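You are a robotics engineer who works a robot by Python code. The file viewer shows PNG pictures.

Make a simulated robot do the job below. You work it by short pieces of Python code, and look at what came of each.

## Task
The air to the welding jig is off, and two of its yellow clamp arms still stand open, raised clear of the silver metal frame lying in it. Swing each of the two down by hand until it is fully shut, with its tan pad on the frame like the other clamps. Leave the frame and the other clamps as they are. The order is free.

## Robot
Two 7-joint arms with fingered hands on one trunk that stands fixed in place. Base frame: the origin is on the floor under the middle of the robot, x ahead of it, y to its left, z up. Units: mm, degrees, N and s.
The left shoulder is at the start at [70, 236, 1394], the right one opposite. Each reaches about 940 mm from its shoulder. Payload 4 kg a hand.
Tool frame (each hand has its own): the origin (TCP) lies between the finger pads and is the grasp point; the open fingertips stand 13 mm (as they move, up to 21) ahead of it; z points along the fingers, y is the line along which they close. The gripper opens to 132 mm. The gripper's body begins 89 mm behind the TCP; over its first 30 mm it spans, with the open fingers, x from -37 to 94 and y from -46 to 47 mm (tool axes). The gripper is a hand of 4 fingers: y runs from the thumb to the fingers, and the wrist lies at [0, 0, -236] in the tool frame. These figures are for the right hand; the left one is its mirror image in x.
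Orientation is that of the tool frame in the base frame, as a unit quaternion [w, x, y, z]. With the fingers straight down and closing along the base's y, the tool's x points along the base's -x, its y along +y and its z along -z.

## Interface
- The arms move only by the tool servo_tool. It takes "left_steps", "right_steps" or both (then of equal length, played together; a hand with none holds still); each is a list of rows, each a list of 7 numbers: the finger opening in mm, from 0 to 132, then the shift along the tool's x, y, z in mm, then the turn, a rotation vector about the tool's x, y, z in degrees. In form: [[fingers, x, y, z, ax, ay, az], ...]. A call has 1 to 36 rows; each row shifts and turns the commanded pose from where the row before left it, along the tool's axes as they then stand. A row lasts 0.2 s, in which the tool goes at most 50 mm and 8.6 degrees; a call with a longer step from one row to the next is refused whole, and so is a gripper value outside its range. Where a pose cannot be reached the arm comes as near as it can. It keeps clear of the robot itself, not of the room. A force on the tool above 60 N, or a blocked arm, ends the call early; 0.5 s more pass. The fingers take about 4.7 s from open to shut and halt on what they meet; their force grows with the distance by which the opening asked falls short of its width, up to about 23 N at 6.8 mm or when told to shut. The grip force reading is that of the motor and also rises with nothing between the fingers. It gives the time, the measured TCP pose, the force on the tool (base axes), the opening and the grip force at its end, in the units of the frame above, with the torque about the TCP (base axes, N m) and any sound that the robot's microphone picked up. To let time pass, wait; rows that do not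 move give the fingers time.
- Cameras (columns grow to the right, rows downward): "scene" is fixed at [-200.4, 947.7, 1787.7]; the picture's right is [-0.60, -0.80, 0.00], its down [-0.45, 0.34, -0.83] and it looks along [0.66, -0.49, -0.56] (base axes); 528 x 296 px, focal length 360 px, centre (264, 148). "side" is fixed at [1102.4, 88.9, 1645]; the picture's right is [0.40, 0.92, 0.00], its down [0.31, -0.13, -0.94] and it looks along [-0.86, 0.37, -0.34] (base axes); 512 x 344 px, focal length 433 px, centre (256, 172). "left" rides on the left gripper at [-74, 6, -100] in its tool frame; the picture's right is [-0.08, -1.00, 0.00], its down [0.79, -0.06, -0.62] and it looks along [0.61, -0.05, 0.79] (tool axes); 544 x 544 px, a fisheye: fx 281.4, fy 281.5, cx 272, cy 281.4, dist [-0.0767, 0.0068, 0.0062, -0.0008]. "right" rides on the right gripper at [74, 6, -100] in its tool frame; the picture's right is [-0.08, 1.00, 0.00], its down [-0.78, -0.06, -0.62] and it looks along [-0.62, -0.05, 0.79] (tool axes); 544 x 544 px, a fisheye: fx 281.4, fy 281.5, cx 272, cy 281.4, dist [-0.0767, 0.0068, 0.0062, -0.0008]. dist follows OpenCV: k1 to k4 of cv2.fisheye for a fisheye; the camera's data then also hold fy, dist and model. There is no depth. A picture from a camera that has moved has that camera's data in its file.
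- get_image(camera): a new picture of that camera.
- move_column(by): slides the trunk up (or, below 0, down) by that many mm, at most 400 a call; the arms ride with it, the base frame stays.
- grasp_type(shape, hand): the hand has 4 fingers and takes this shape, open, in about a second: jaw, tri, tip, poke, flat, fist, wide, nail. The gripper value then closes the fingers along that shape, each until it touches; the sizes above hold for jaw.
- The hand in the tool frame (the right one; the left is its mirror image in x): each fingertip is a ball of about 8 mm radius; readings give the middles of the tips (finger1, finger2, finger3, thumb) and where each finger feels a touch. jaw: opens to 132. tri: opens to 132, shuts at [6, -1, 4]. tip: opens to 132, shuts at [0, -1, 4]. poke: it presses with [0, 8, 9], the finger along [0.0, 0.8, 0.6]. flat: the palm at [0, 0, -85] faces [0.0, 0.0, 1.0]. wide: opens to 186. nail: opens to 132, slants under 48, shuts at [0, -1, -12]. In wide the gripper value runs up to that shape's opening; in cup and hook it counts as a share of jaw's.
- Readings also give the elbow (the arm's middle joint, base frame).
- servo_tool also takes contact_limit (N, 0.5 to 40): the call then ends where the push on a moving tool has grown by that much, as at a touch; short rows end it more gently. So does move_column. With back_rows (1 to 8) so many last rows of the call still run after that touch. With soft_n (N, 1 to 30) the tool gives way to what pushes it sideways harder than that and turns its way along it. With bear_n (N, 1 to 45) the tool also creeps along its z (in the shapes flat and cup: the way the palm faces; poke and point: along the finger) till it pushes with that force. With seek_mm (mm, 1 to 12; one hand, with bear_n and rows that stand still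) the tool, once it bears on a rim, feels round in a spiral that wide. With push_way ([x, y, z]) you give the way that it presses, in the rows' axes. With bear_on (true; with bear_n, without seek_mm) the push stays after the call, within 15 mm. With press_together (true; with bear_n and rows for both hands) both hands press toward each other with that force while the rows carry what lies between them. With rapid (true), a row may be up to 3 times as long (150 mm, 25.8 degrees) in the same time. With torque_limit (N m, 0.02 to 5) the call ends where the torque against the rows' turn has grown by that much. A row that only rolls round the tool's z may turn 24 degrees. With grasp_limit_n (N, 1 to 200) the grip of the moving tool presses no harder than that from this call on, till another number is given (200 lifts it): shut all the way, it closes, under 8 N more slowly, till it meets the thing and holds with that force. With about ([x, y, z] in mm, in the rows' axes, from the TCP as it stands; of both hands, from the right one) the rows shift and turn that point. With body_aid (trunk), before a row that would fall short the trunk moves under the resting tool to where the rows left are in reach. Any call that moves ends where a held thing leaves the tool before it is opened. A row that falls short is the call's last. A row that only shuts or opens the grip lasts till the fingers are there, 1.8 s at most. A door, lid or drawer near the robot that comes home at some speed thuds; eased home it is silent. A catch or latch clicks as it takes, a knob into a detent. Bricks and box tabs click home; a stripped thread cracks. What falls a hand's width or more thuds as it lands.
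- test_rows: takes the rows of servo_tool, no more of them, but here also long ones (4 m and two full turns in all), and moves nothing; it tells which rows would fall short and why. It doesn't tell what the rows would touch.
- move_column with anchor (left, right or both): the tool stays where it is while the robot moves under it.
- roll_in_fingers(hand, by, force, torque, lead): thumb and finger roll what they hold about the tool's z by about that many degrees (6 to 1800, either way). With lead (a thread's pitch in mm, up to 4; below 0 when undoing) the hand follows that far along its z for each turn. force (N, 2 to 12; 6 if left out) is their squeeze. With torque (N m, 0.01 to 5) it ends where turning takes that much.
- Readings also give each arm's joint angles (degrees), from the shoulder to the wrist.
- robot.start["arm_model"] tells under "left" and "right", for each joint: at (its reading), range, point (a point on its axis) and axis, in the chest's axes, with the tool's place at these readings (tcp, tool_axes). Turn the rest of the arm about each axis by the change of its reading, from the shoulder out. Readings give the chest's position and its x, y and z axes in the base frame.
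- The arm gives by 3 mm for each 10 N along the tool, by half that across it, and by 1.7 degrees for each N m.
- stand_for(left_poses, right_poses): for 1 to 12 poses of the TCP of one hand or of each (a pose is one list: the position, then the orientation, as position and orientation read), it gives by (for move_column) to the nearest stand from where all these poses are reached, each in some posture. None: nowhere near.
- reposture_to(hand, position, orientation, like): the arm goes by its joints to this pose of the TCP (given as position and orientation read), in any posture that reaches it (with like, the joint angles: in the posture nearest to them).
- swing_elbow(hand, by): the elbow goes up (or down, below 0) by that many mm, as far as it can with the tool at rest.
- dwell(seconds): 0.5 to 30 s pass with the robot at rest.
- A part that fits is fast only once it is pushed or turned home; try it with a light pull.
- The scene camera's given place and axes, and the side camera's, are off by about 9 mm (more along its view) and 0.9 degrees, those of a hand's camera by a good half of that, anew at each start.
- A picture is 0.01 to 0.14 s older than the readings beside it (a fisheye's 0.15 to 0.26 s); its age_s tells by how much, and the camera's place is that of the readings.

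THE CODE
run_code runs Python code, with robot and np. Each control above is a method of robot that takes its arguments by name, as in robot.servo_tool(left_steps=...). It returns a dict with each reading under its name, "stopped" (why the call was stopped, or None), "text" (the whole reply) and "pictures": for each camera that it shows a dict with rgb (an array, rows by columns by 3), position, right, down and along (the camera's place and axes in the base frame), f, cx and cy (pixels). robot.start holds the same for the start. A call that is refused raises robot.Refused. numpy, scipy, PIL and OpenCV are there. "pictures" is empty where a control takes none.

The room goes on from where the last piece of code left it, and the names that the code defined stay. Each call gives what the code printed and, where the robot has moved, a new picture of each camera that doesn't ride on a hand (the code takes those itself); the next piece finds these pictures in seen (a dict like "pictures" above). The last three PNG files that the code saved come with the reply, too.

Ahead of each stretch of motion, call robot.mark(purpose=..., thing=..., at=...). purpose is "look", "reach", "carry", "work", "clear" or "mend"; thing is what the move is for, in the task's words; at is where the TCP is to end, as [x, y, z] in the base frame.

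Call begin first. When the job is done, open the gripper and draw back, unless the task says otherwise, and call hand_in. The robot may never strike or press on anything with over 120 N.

Request:
begin()

```text
The code runs in /workdir/runs/start0.
clock: 0.0
left_position: [332.4, 469.5, 1424.8]
left_orientation: [-0.001, 0.0, 1.0, 0.0]
left_ft_force: [-0.6, -0.1, 0.7]
left_moment: [0.02, -0.01, 0.0]
left_gripper_width: 131.5
left_gripper_force: 0.0
left_shape: jaw
left_fingertips: [[-23.4, 73.8, 5.5], [-0.3, 73.9, 4.5], [22.9, 73.7, 4.4], [0.3, -75.7, 3.9]]
left_joint angles: [150.3, -14.3, 92.1, 106.8, 83.7, 59.5, -95.0]
left_elbow: [243.2, 178.4, 1695.6]
right_position: [408.6, 44.2, 1427.8]
right_orientation: [-0.001, 0.001, 1.0, -0.001]
right_ft_force: [-0.6, -0.6, 0.2]
right_moment: [0.01, -0.01, 0.02]
right_gripper_width: 132.1
right_gripper_force: 0.1
right_shape: jaw
right_fingertips: [[23.0, 73.7, 6.3], [-0.6, 73.4, 5.5], [-23.1, 74.0, 5.2], [-0.6, -74.8, 3.4]]
right_joint angles: [156.1, 1.0, -112.3, 90.0, -69.9, 66.0, 87.6]
right_elbow: [220.6, -212.5, 1706.7]
trunk travel left (down, up): [-873.0, 67.0]
chest position: [3.2, 0.9, 1392.5]
chest axes: [[1.0, 0.0, -0.0025], [0.0, 1.0, -0.0011], [0.0025, 0.0011, 1.0]]
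at 0 s; pictures: scene, side
```

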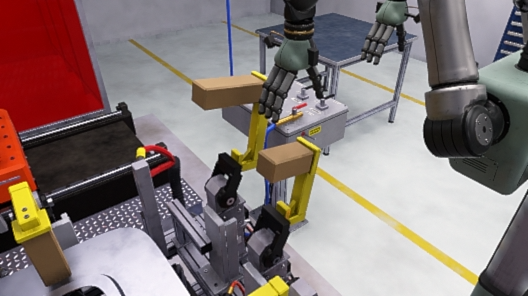

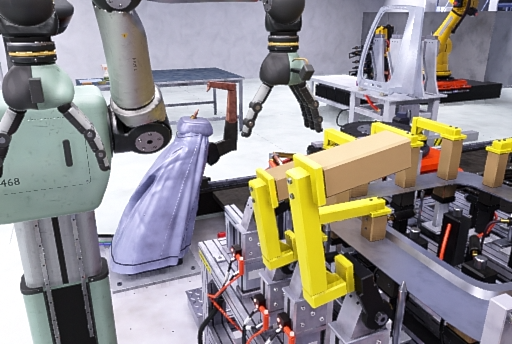

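```python
from PIL import Image
import json
print(robot.start.keys())
print(robot.start['arm_model'])
pics={}
for c in ['scene','side','left','right']:
    r=robot.get_image(camera=c)
    p=r['pictures'][c]; pics[c]=p
    print(c,{k:v for k,v in p.items() if k!='rgb'})
def save(p,name,s=3,box=None):
    im=Image.fromarray(np.asarray(p['rgb']).astype(np.uint8))
    if box: im=im.crop(box)
    im=im.resize((int(im.width*s),int(im.height*s)),Image.LANCZOS); im.save(name)
save(pics['scene'],'scene.png',3); save(pics['side'],'side.png',3); save(pics['left'],'left.png',2)
```

```text
dict_keys(['stopped', 'text', 'clock', 'left_position', 'left_orientation', 'left_ft_force', 'left_moment', 'left_gripper_width', 'left_gripper_force', 'left_shape', 'left_fingertips', 'left_joint angles', 'left_elbow', 'right_position', 'right_orientation', 'right_ft_force', 'right_moment', 'right_gripper_width', 'right_gripper_force', 'right_shape', 'right_fingertips', 'right_joint angles', 'right_elbow', 'trunk travel left (down, up)', 'chest position', 'chest axes', 'pictures', 'arm_model'])
{'left': {'at': [150.26, -14.27, 92.13, 106.79, 83.66, 59.45, -94.96], 'range': [[-66.0, 170.0], [-23.0, 147.0], [-147.0, 147.0], [2.0, 144.0], [-84.0, 84.0], [-115.0, 115.0], [-172.0, 172.0]], 'point': [[66.5, 160.7, 0.6], [66.5, 234.0, 0.7], [116.4, 208.2, 88.5], [237.6, 178.4, 299.5], [255.9, 459.5, 311.2], [323.4, 465.4, 271.6], [323.6, 465.5, 216.6]], 'axis': [[0.0, -1.0, -0.0011], [-0.8695, -0.0006, 0.4939], [-0.4787, 0.2474, -0.8424], [-0.8644, 0.0355, 0.5016], [-0.5028, -0.0429, -0.8634], [-0.0864, 0.9963, 0.0008], [-0.0042, -0.0012, 1.0]], 'slides': [False, False, False, False, False, False, False], 'tcp': [324.4, 465.7, 35.3], 'tool_axes': [[-1.0, 0.0, -0.0042], [0.0, 1.0, 0.0012], [0.0042, 0.0012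, -1.0]]}, 'right': {'at': [156.14, 0.99, -112.28, 90.01, -69.93, 66.03, 87.59], 'range': [[-66.0, 170.0], [-23.0, 147.0], [-147.0, 147.0], [2.0, 144.0], [-84.0, 84.0], [-115.0, 115.0], [-172.0, 172.0]], 'point': [[66.5, -163.8, 0.3], [66.5, -237.1, 0.2], [108.4, -239.0, 95.6], [217.2, -214.4, 313.9], [328.9, 44.3, 304.2], [400.7, 41.3, 272.6], [400.9, 41.4, 217.6]], 'axis': [[0.0, -1.0, -0.0011], [0.9156, 0.0004, -0.4022], [0.4021, -0.0183, 0.9154], [-0.8446, 0.3786, 0.3786], [0.4022, -0.0181, 0.9154], [0.042, 0.9991, 0.0013], [0.0041, 0.0011, -1.0]], 'slides': [False, False, False, False, False, False, False], 'tcp': [401.6, 41.6, 36.3], 'tool_axes': [[-1.0, 0.0, -0.0041], [0.0, 1.0, 0.0011], [0.0041, 0.0011, -1.0]]}}
scene {'position': array([-200.4,  947.7, 1787.7]), 'right': array([-0.5973, -0.802 ,  0.    ]), 'down': array([-0.4507,  0.3357, -0.8272]), 'along': array([ 0.6634, -0.4941, -0.562 ]), 'f': 360.3, 'cx': 264.0, 'cy': 148.0, 'age_s': 0.032}
side {'position': array([1102.4,   88.9, 1645. ]), 'right': array([0.3955, 0.9184, 0.    ]), 'down': array([ 0.31  , -0.1335, -0.9413]), 'along': array([-0.8646,  0.3723, -0.3375]), 'f': 432.6, 'cx': 256.0, 'cy': 172.0, 'age_s': 0.073}
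left {'position': array([ 406. ,  474. , 1525.6]), 'right': array([ 7.820e-02, -9.969e-01,  5.000e-04]), 'down': array([-0.7845, -0.0613,  0.617 ]), 'along': array([-0.6151, -0.0487, -0.7869]), 'f': 281.4, 'cx': 272.0, 'cy': 281.4, 'fy': 281.5, 'dist': array([-0.0767,  0.0068,  0.0062, -0.0008]), 'model': 'fisheye', 'age_s': 0.242}
right {'position': array([ 336.5,   51.5, 1527.8]), 'right': array([ 0.0769,  0.997 , -0.0018]), 'down': array([ 0.7862, -0.0596,  0.6151]), 'along': array([ 0.6132, -0.0487, -0.7884]), 'f': 281.4, 'cx': 272.0, 'cy': 281.4, 'fy': 281.5, 'dist': array([-0.0767,  0.0068,  0.0062, -0.0008]), 'model': 'fisheye', 'age_s': 0.225}
at 0 s; pictures: scene.png, side.png, left.png
```

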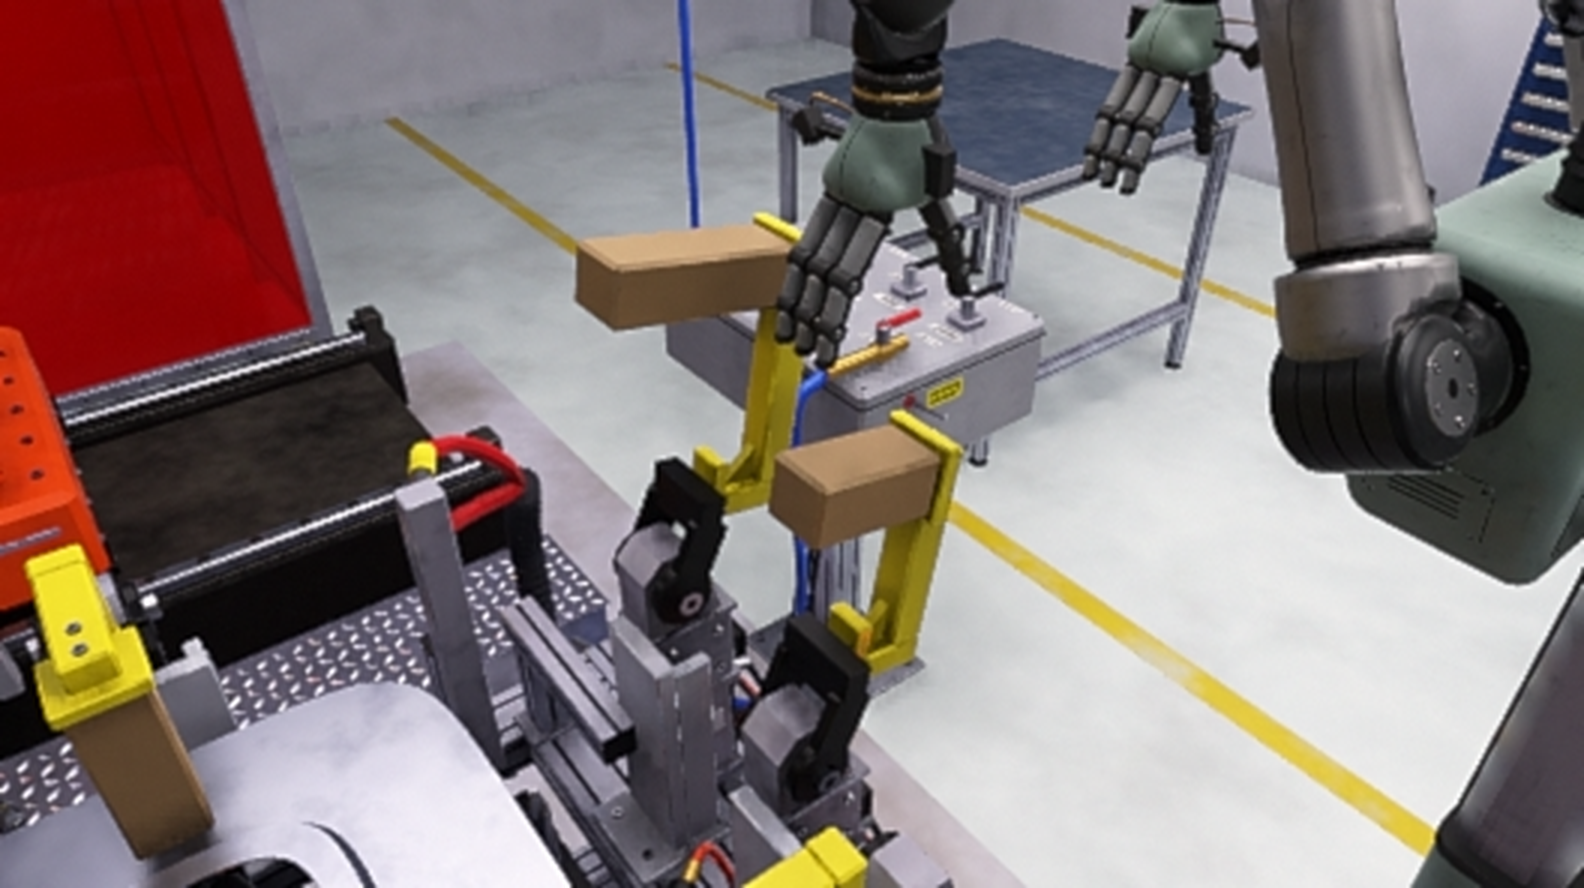

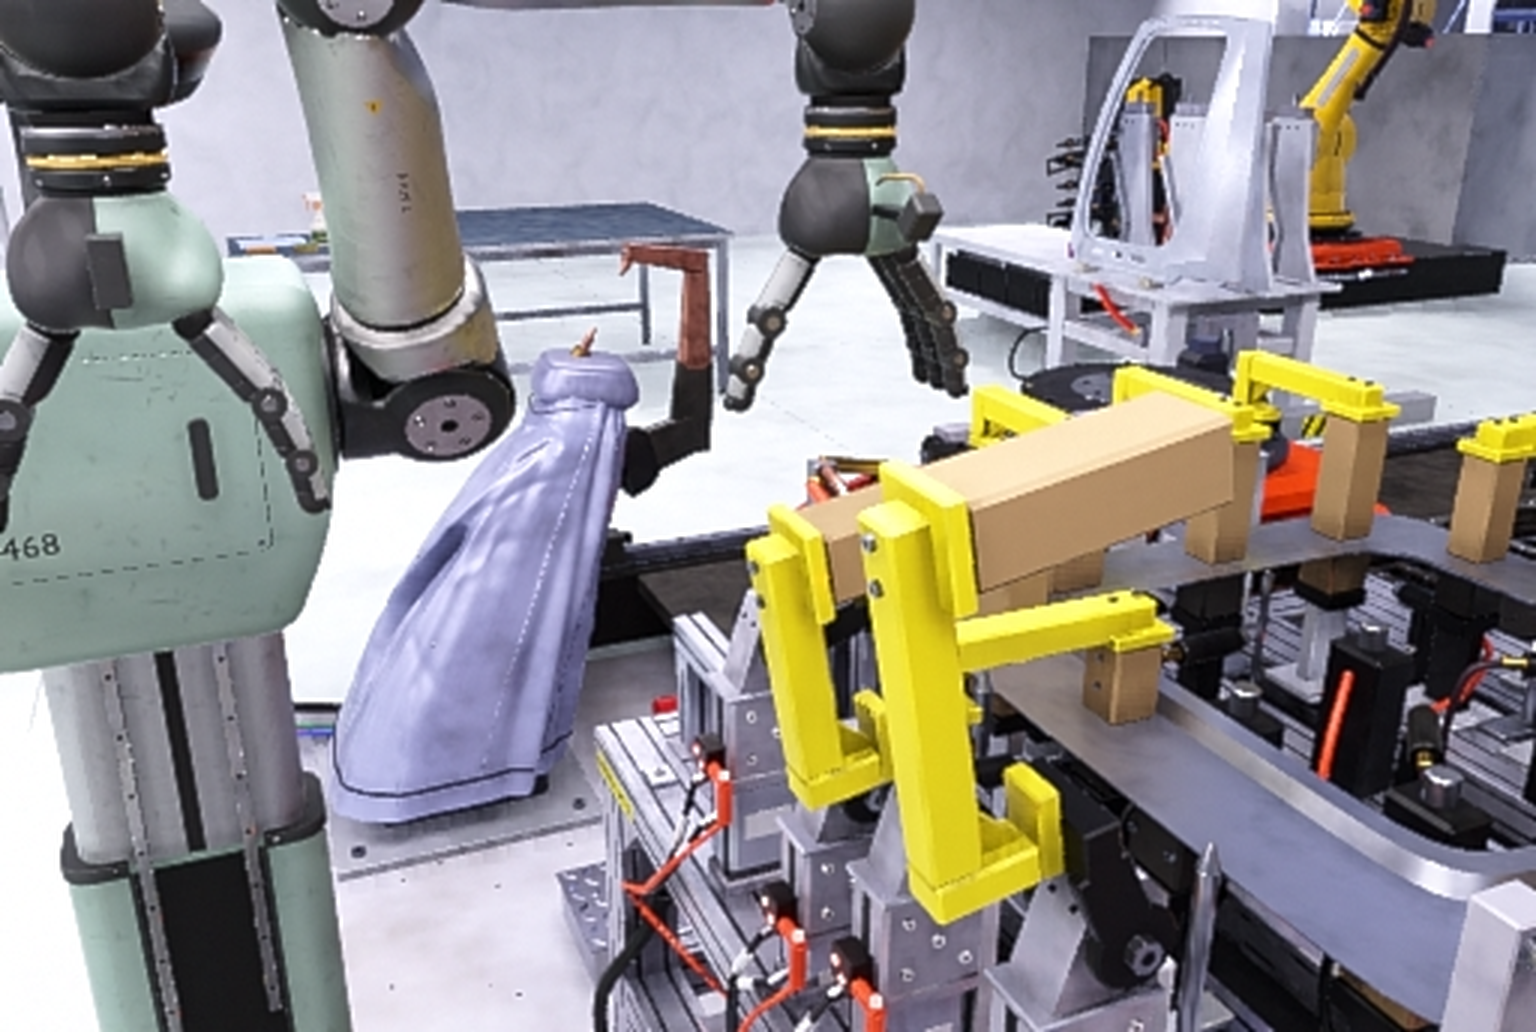

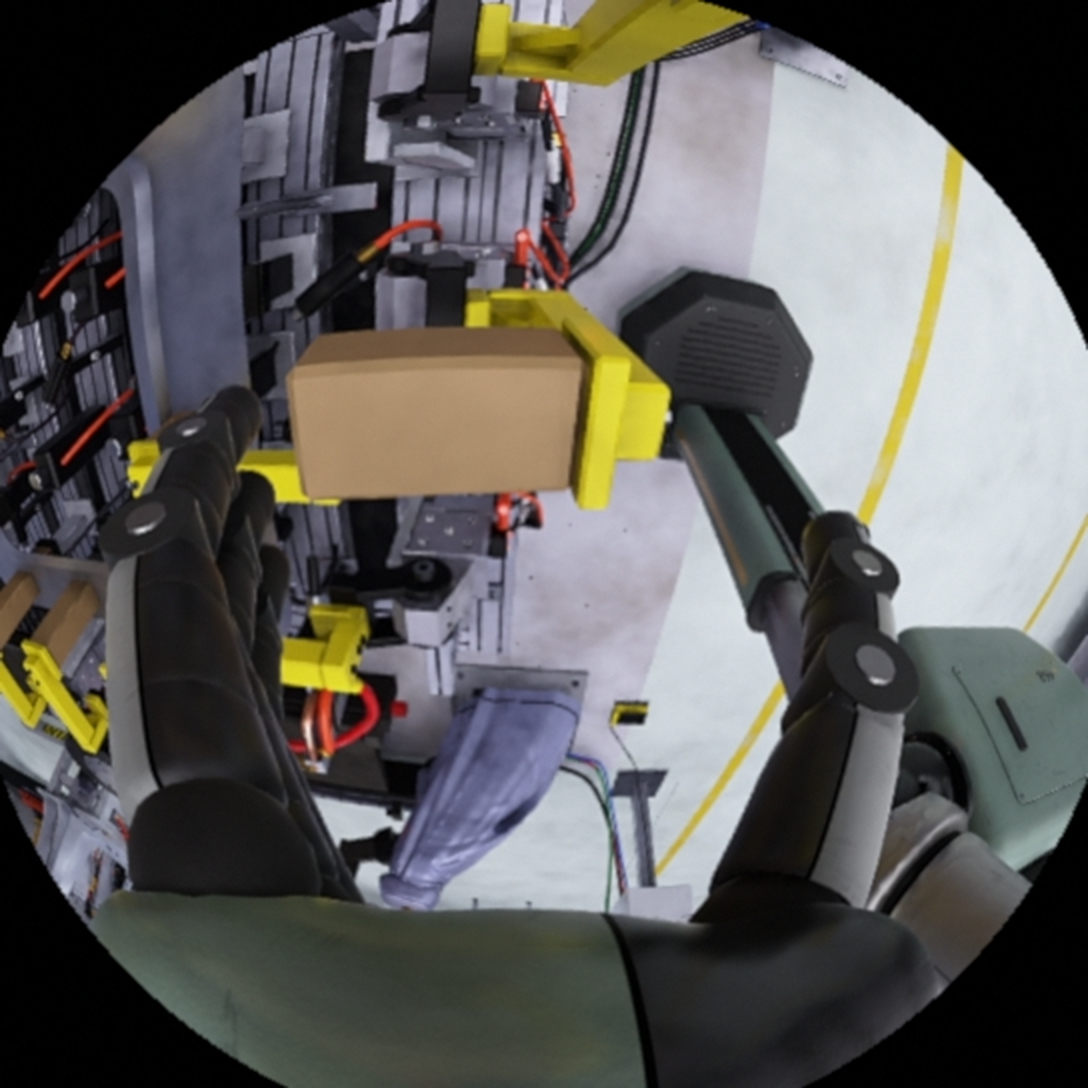

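```python
save(pics['right'],'right.png',2)
save(pics['scene'],'scene.png',7,(170,60,340,290)); save(pics['side'],'side.png',6,(230,110,430,344))
```

```text
at 0 s; pictures: right.png, scene.png, side.png
```

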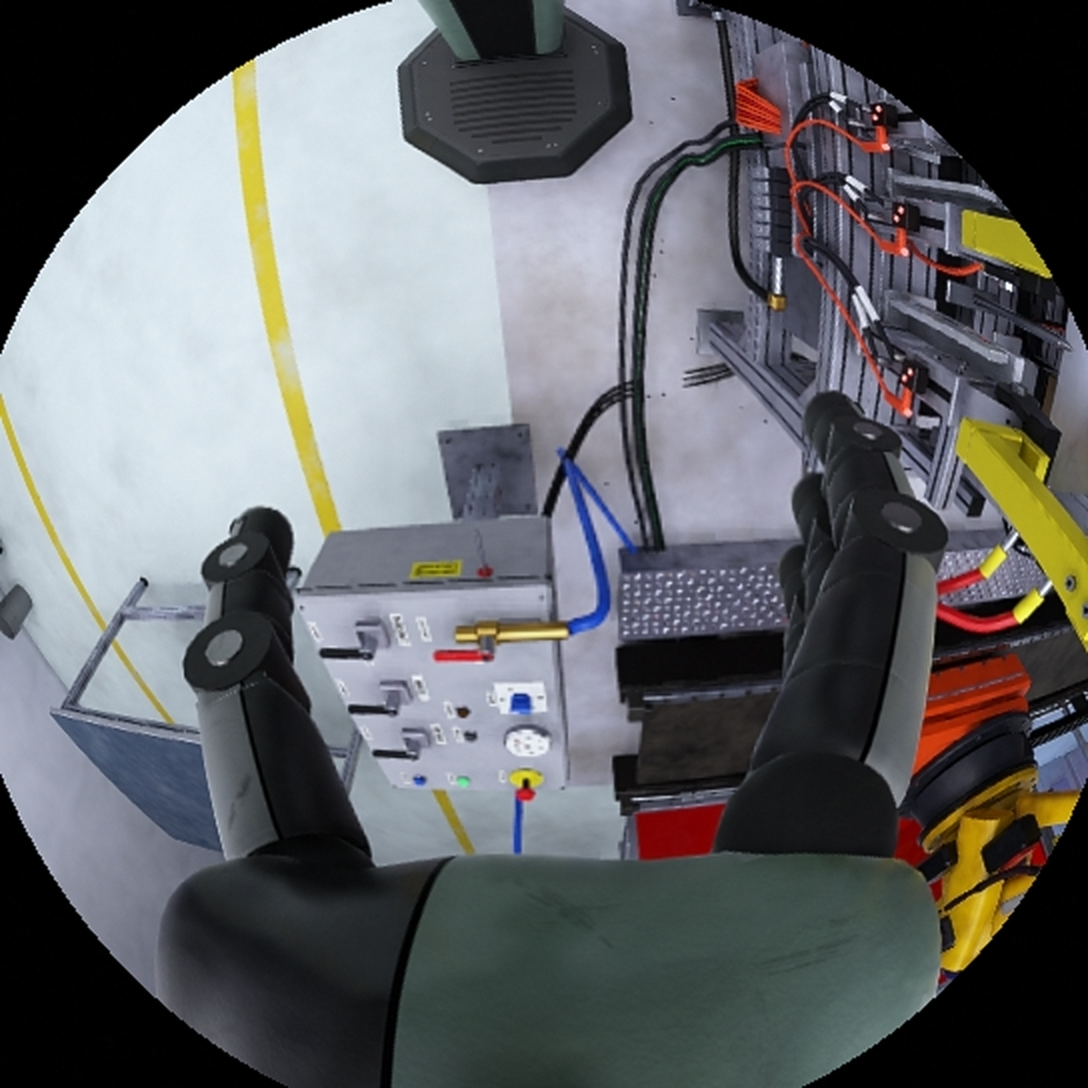

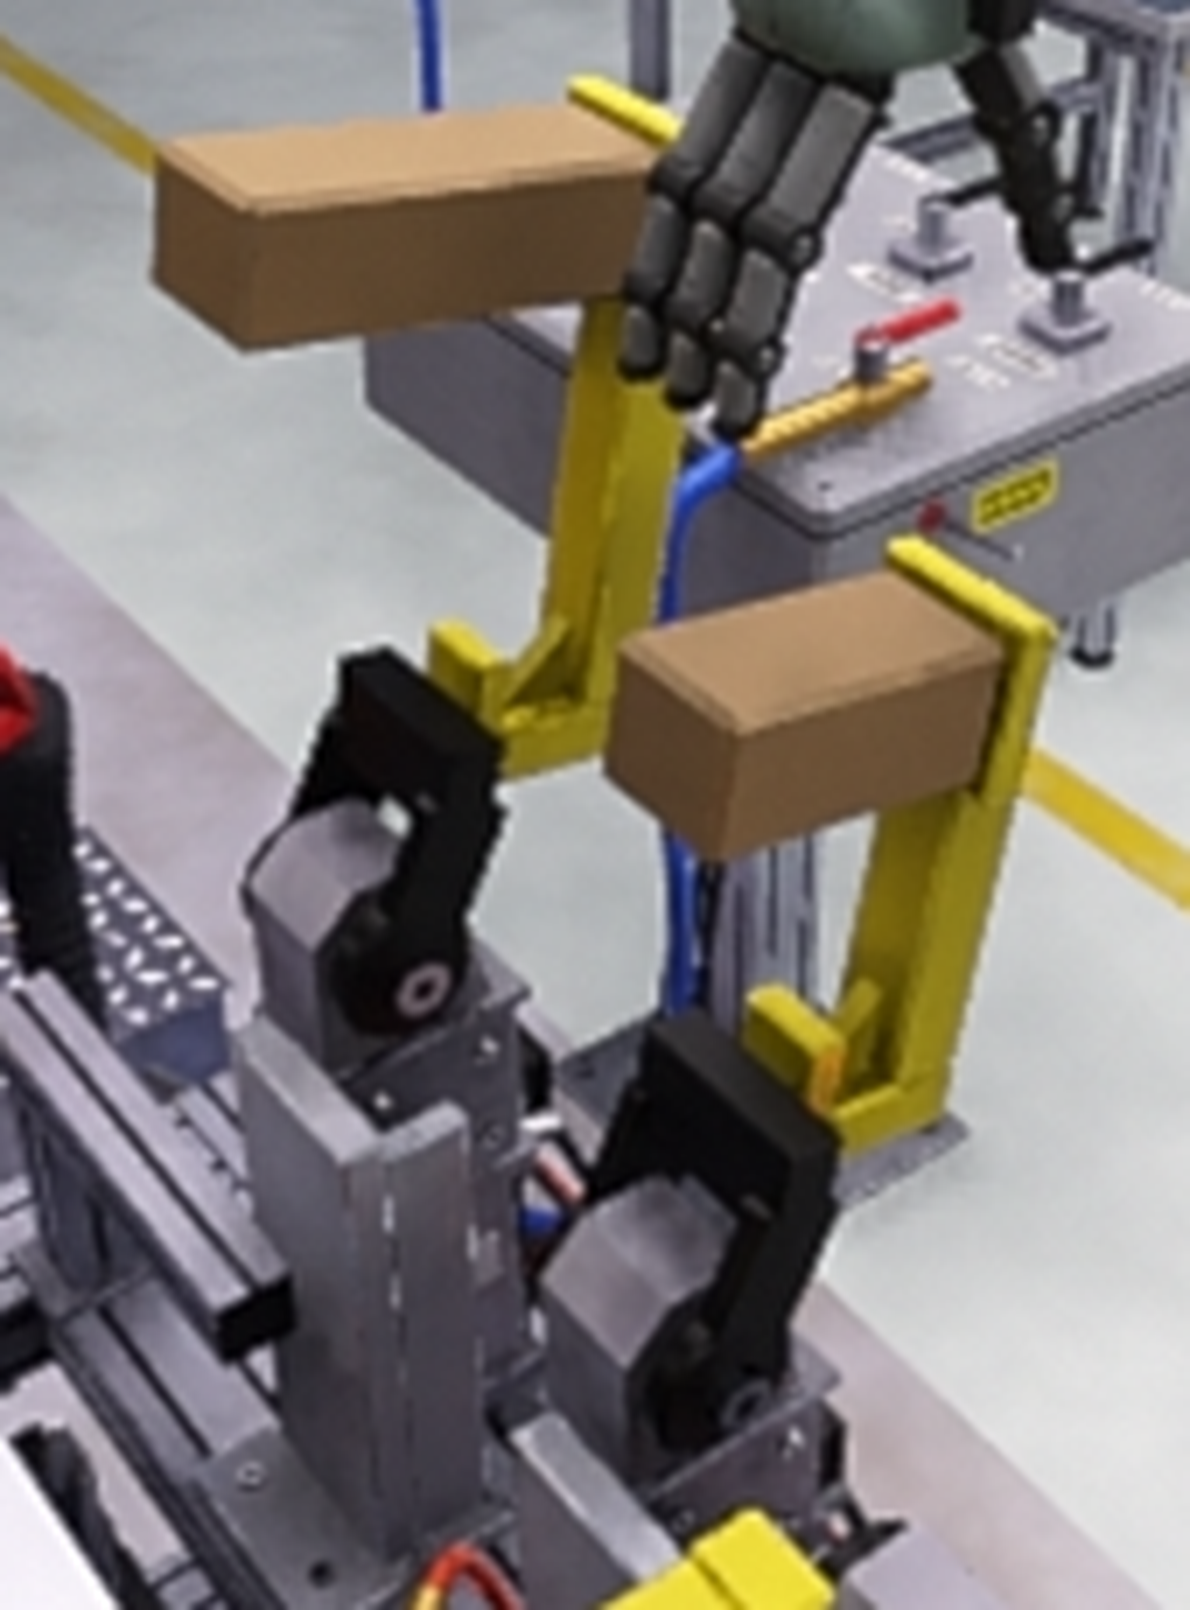

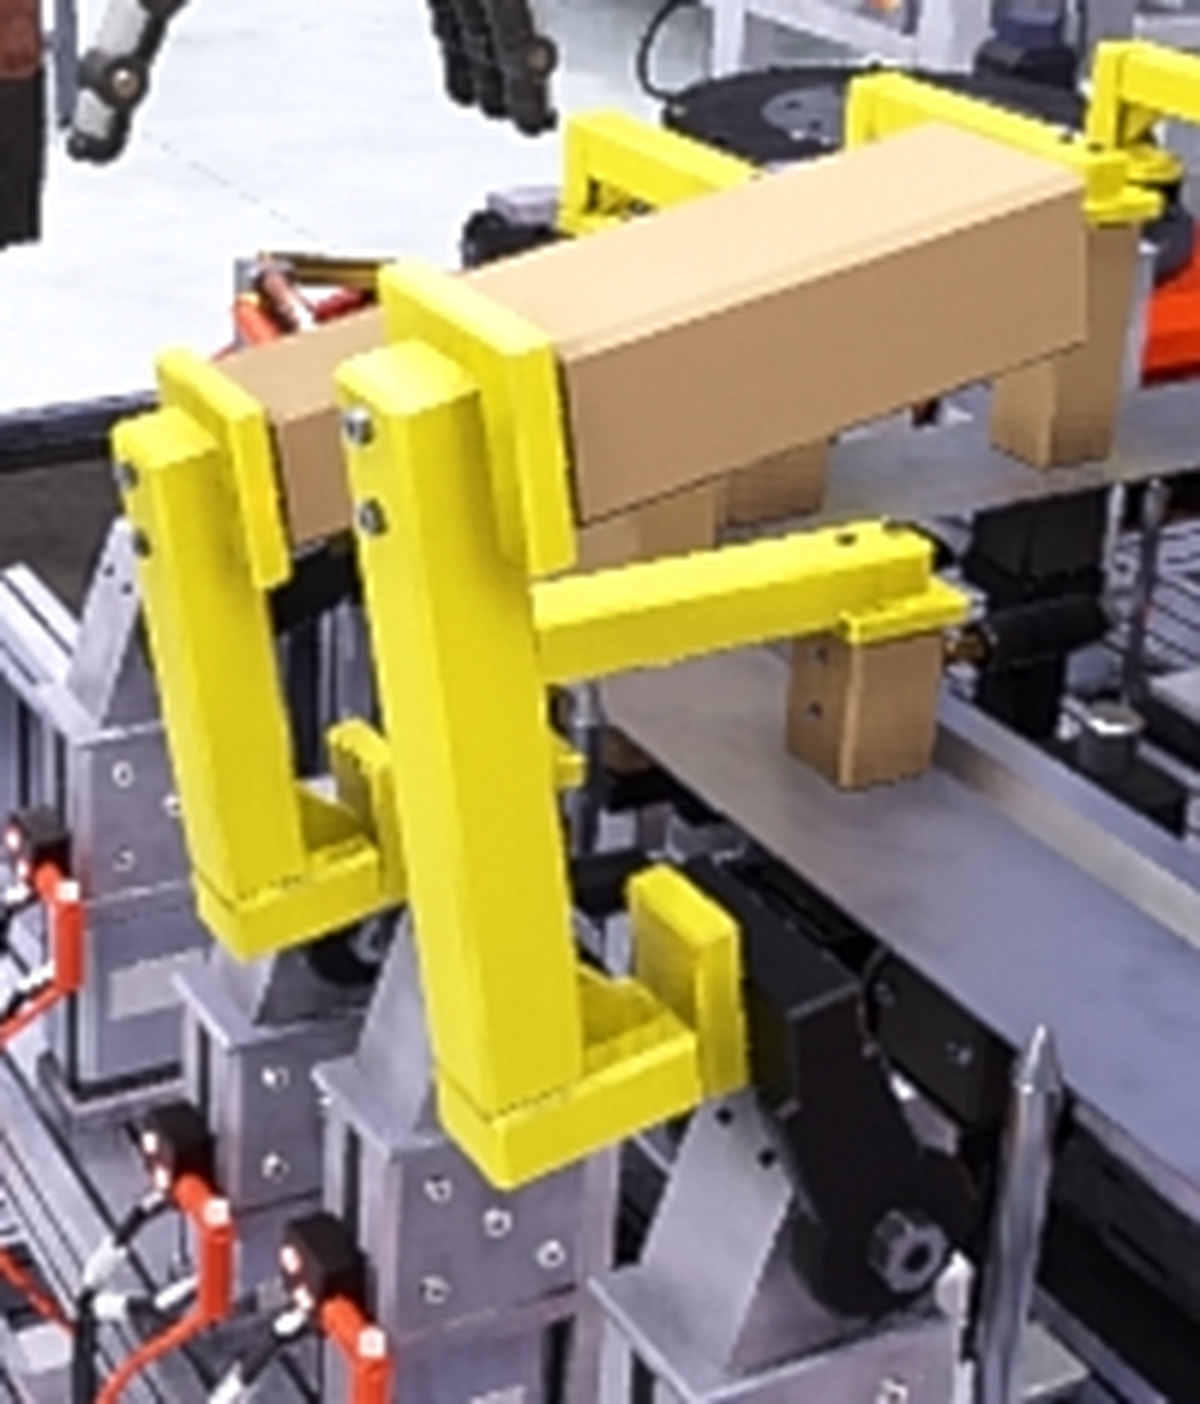

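```python
import cv2
from scipy.spatial.transform import Rotation as Rot
def ray(p,u,v):
    if p.get('model')=='fisheye':
        K=np.array([[p['f'],0,p['cx']],[0,p['fy'],p['cy']],[0,0,1.]])
        xd=(u-p['cx'])/p['f']; yd=(v-p['cy'])/p['fy']; rd=np.hypot(xd,yd); th=rd; k=p['dist']
        for i in range(30): th=rd/(1+k[0]*th**2+k[1]*th**4+k[2]*th**6+k[3]*th**8)
        d=np.array([np.sin(th)*xd/rd,np.sin(th)*yd/rd,np.cos(th)])
    else:
        d=np.array([(u-p['cx'])/p['f'],(v-p['cy'])/p['f'],1])
    d=d[0]*p['right']+d[1]*p['down']+d[2]*p['along']
    return np.array(p['position'],float),d/np.linalg.norm(d)
def proj(p,X):
    X=np.atleast_2d(X)-p['position']
    x=X@p['right'];y=X@p['down'];z=X@p['along']
    if p.get('model')=='fisheye':
        r=np.hypot(x,y); th=np.arctan2(r,z);k=p['dist']
        rd=th*(1+k[0]*th**2+k[1]*th**4+k[2]*th**6+k[3]*th**8)
        return np.c_[p['cx']+p['f']*rd*x/r,p['cy']+p['fy']*rd*y/r]
    return np.c_[p['cx']+p['f']*x/z,p['cy']+p['f']*y/z]
def tri(obs):
    A=np.zeros((3,3));b=np.zeros(3);rs=[ray(*o) for o in obs]
    for o,d in rs:
        M=np.eye(3)-np.outer(d,d);A+=M;b+=M@o
    X=np.linalg.solve(A,b)
    return X.round(1),[round(float(np.linalg.norm(np.cross(X-o,d))),1) for o,d in rs]
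S=lambda u,v:(pics['scene'],170+u/7,60+v/7)
D=lambda u,v:(pics['side'],230+u/6,110+v/6)
L=lambda u,v:(pics['left'],u/2,v/2)
Rr=lambda u,v:(pics['right'],u/2,v/2)
T={'B pad end top +x':[S(160,145),D(1083,178)],
'B pad end top -x':[S(255,212),D(940,122)],
'B pad end bot +x':[S(153,280),D(1085,340)],
'B plate top +x padside':[S(570,85),D(553,345)],
'A plate top +x padside':[S(890,548),D(260,405),L(590,357)],
'A plate top -x back':[S(1055,625),D(160,355),L(605,508)],
'A pad end top +x':[S(622,645),L(290,378)],
'A pad end top -x':[S(738,730),L(305,498)],
'A pad end bot +x':[S(606,772),L(318,335)],
'B foot top +x front':[S(432,632),D(735,925)],
'B foot top -x front':[S(480,675),D(668,865),L(478,62)],
'B heel -x':[D(440,1130),L(600,85),Rr(962,420)],
'B heel +x':[D(505,1190),Rr(957,452)],
'A heel -x':[S(945,1120),D(200,925),Rr(965,212)],
'A heel +x':[D(242,960),Rr(962,248),L(562,292)],
'left thumb tip':[S(1050,255),D(92,145)],
'left f1 tip (+x)':[S(640,360),D(535,115)],
'left f3 tip (-x)':[S(735,420),D(462,88)],
}
for k,v in T.items(): print(k,*tri(v))
save(pics['left'],'left.png',5,(100,0,400,280))
```

```text
B pad end top +x [ 542.4  612.8 1442.9] [7.2, 7.2]
B pad end top -x [ 474.6  615.4 1443.9] [8.2, 8.2]
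B pad end bot +x [ 543.7  620.5 1393.5] [6.7, 6.7]
B plate top +x padside [ 542.5  440.7 1418.8] [4.0, 4.0]
A plate top +x padside [ 340.6  452.8 1325.1] [6.9, 5.9, 5.9]
A plate top -x back [ 273.7  440.5 1323.8] [7.0, 7.9, 6.1]
A pad end top +x [ 335.6  566.2 1330.2] [2.8, 2.8]
A pad end top -x [ 278.4  565.8 1330.1] [4.0, 4.0]
A pad end bot +x [ 339.   572.2 1280.2] [4.0, 4.0]
B foot top +x front [ 528.2  525.4 1211.9] [5.6, 5.6]
B foot top -x front [ 494.5  521.5 1212.1] [4.5, 8.0, 5.5]
B heel -x [ 500.7  443.9 1136.7] [4.4, 1.5, 4.9]
B heel +x [ 534.8  446.8 1137.2] [4.5, 4.5]
A heel -x [ 288.   453.5 1090.1] [4.7, 5.2, 3.7]
A heel +x [ 330.2  453.2 1094.5] [7.0, 7.4, 1.3]
left thumb tip [ 320.2  401.9 1424. ] [0.6, 0.6]
left f1 tip (+x) [ 343.1  554.9 1424.6] [4.3, 4.3]
left f3 tip (-x) [ 297.1  553.4 1424.4] [3.2, 3.2]
at 0 s; pictures: left.png
```

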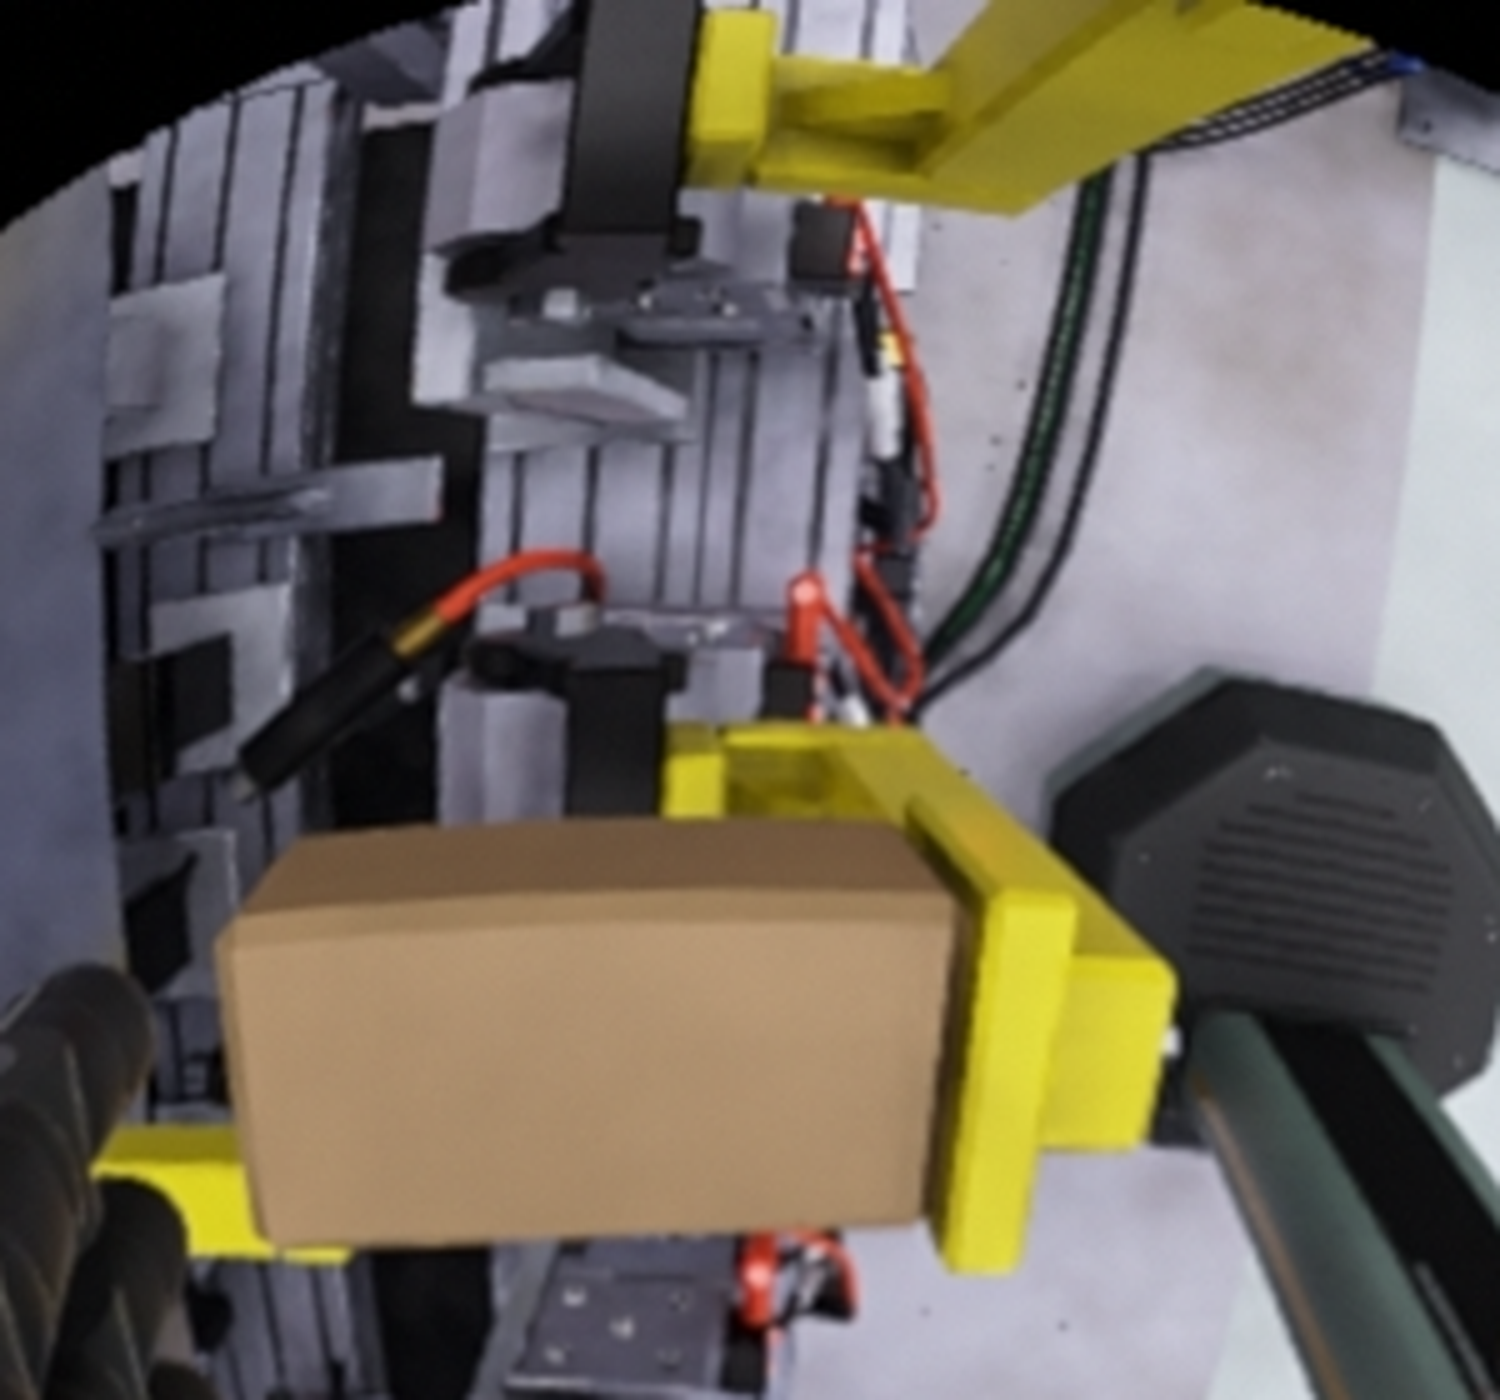

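```python
from PIL import ImageDraw
def q2R(q): return Rot.from_quat([q[1],q[2],q[3],q[0]]).as_matrix()
def tips(r,h): return np.array(r[h+'_position'])+np.array(r[h+'_fingertips'])@q2R(r[h+'_orientation']).T
def view(p,name,s,box=None,pts=None,lines=None,gamma=1.0):
    a=(255*(np.asarray(p['rgb'])/255.)**gamma).astype(np.uint8)
    im=Image.fromarray(a)
    if box is None: box=(0,0,im.width,im.height)
    im=im.crop(box); im=im.resize((int(im.width*s),int(im.height*s)),Image.BICUBIC)
    d=ImageDraw.Draw(im)
    f=lambda X:(proj(p,X)-np.array(box[:2]))*s
    if pts is not None:
        for u,v in f(np.array(pts)): d.ellipse([u-3,v-3,u+3,v+3],outline=(255,0,0),fill=(255,0,0))
    if lines is not None:
        for a,b in lines:
            q=f(np.linspace(a,b,8)); d.line([tuple(x) for x in q],fill=(255,0,255),width=1)
    if name: im.save(name)
    return im
TL=tips(robot.start,'left');TR=tips(robot.start,'right');print(TL,TR)
view(pics['scene'],'scene.png',8,(245,20,425,135),np.r_[TL,TR],gamma=.7)
view(pics['side'],'side.png',6,(80,90,340,190),np.r_[TL,TR],gamma=.7)
view(pics['left'],'left.png',3,(40,150,480,380),TL,gamma=.6)
```

```text
[[ 355.78895321  543.3        1419.25321105]
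 [ 332.69099941  543.4        1420.299409  ]
 [ 309.49124581  543.2        1420.44580875]
 [ 332.09220061  393.8        1420.9006078 ]] [[ 385.7347316   117.9331637  1421.3984321 ]
 [ 409.33563939  117.58751624 1422.15187684]
 [ 431.83734879  118.14306837 1422.40571958]
 [ 409.04374087  -30.60769518 1424.54856395]]
at 0 s; pictures: scene.png, side.png, left.png
```

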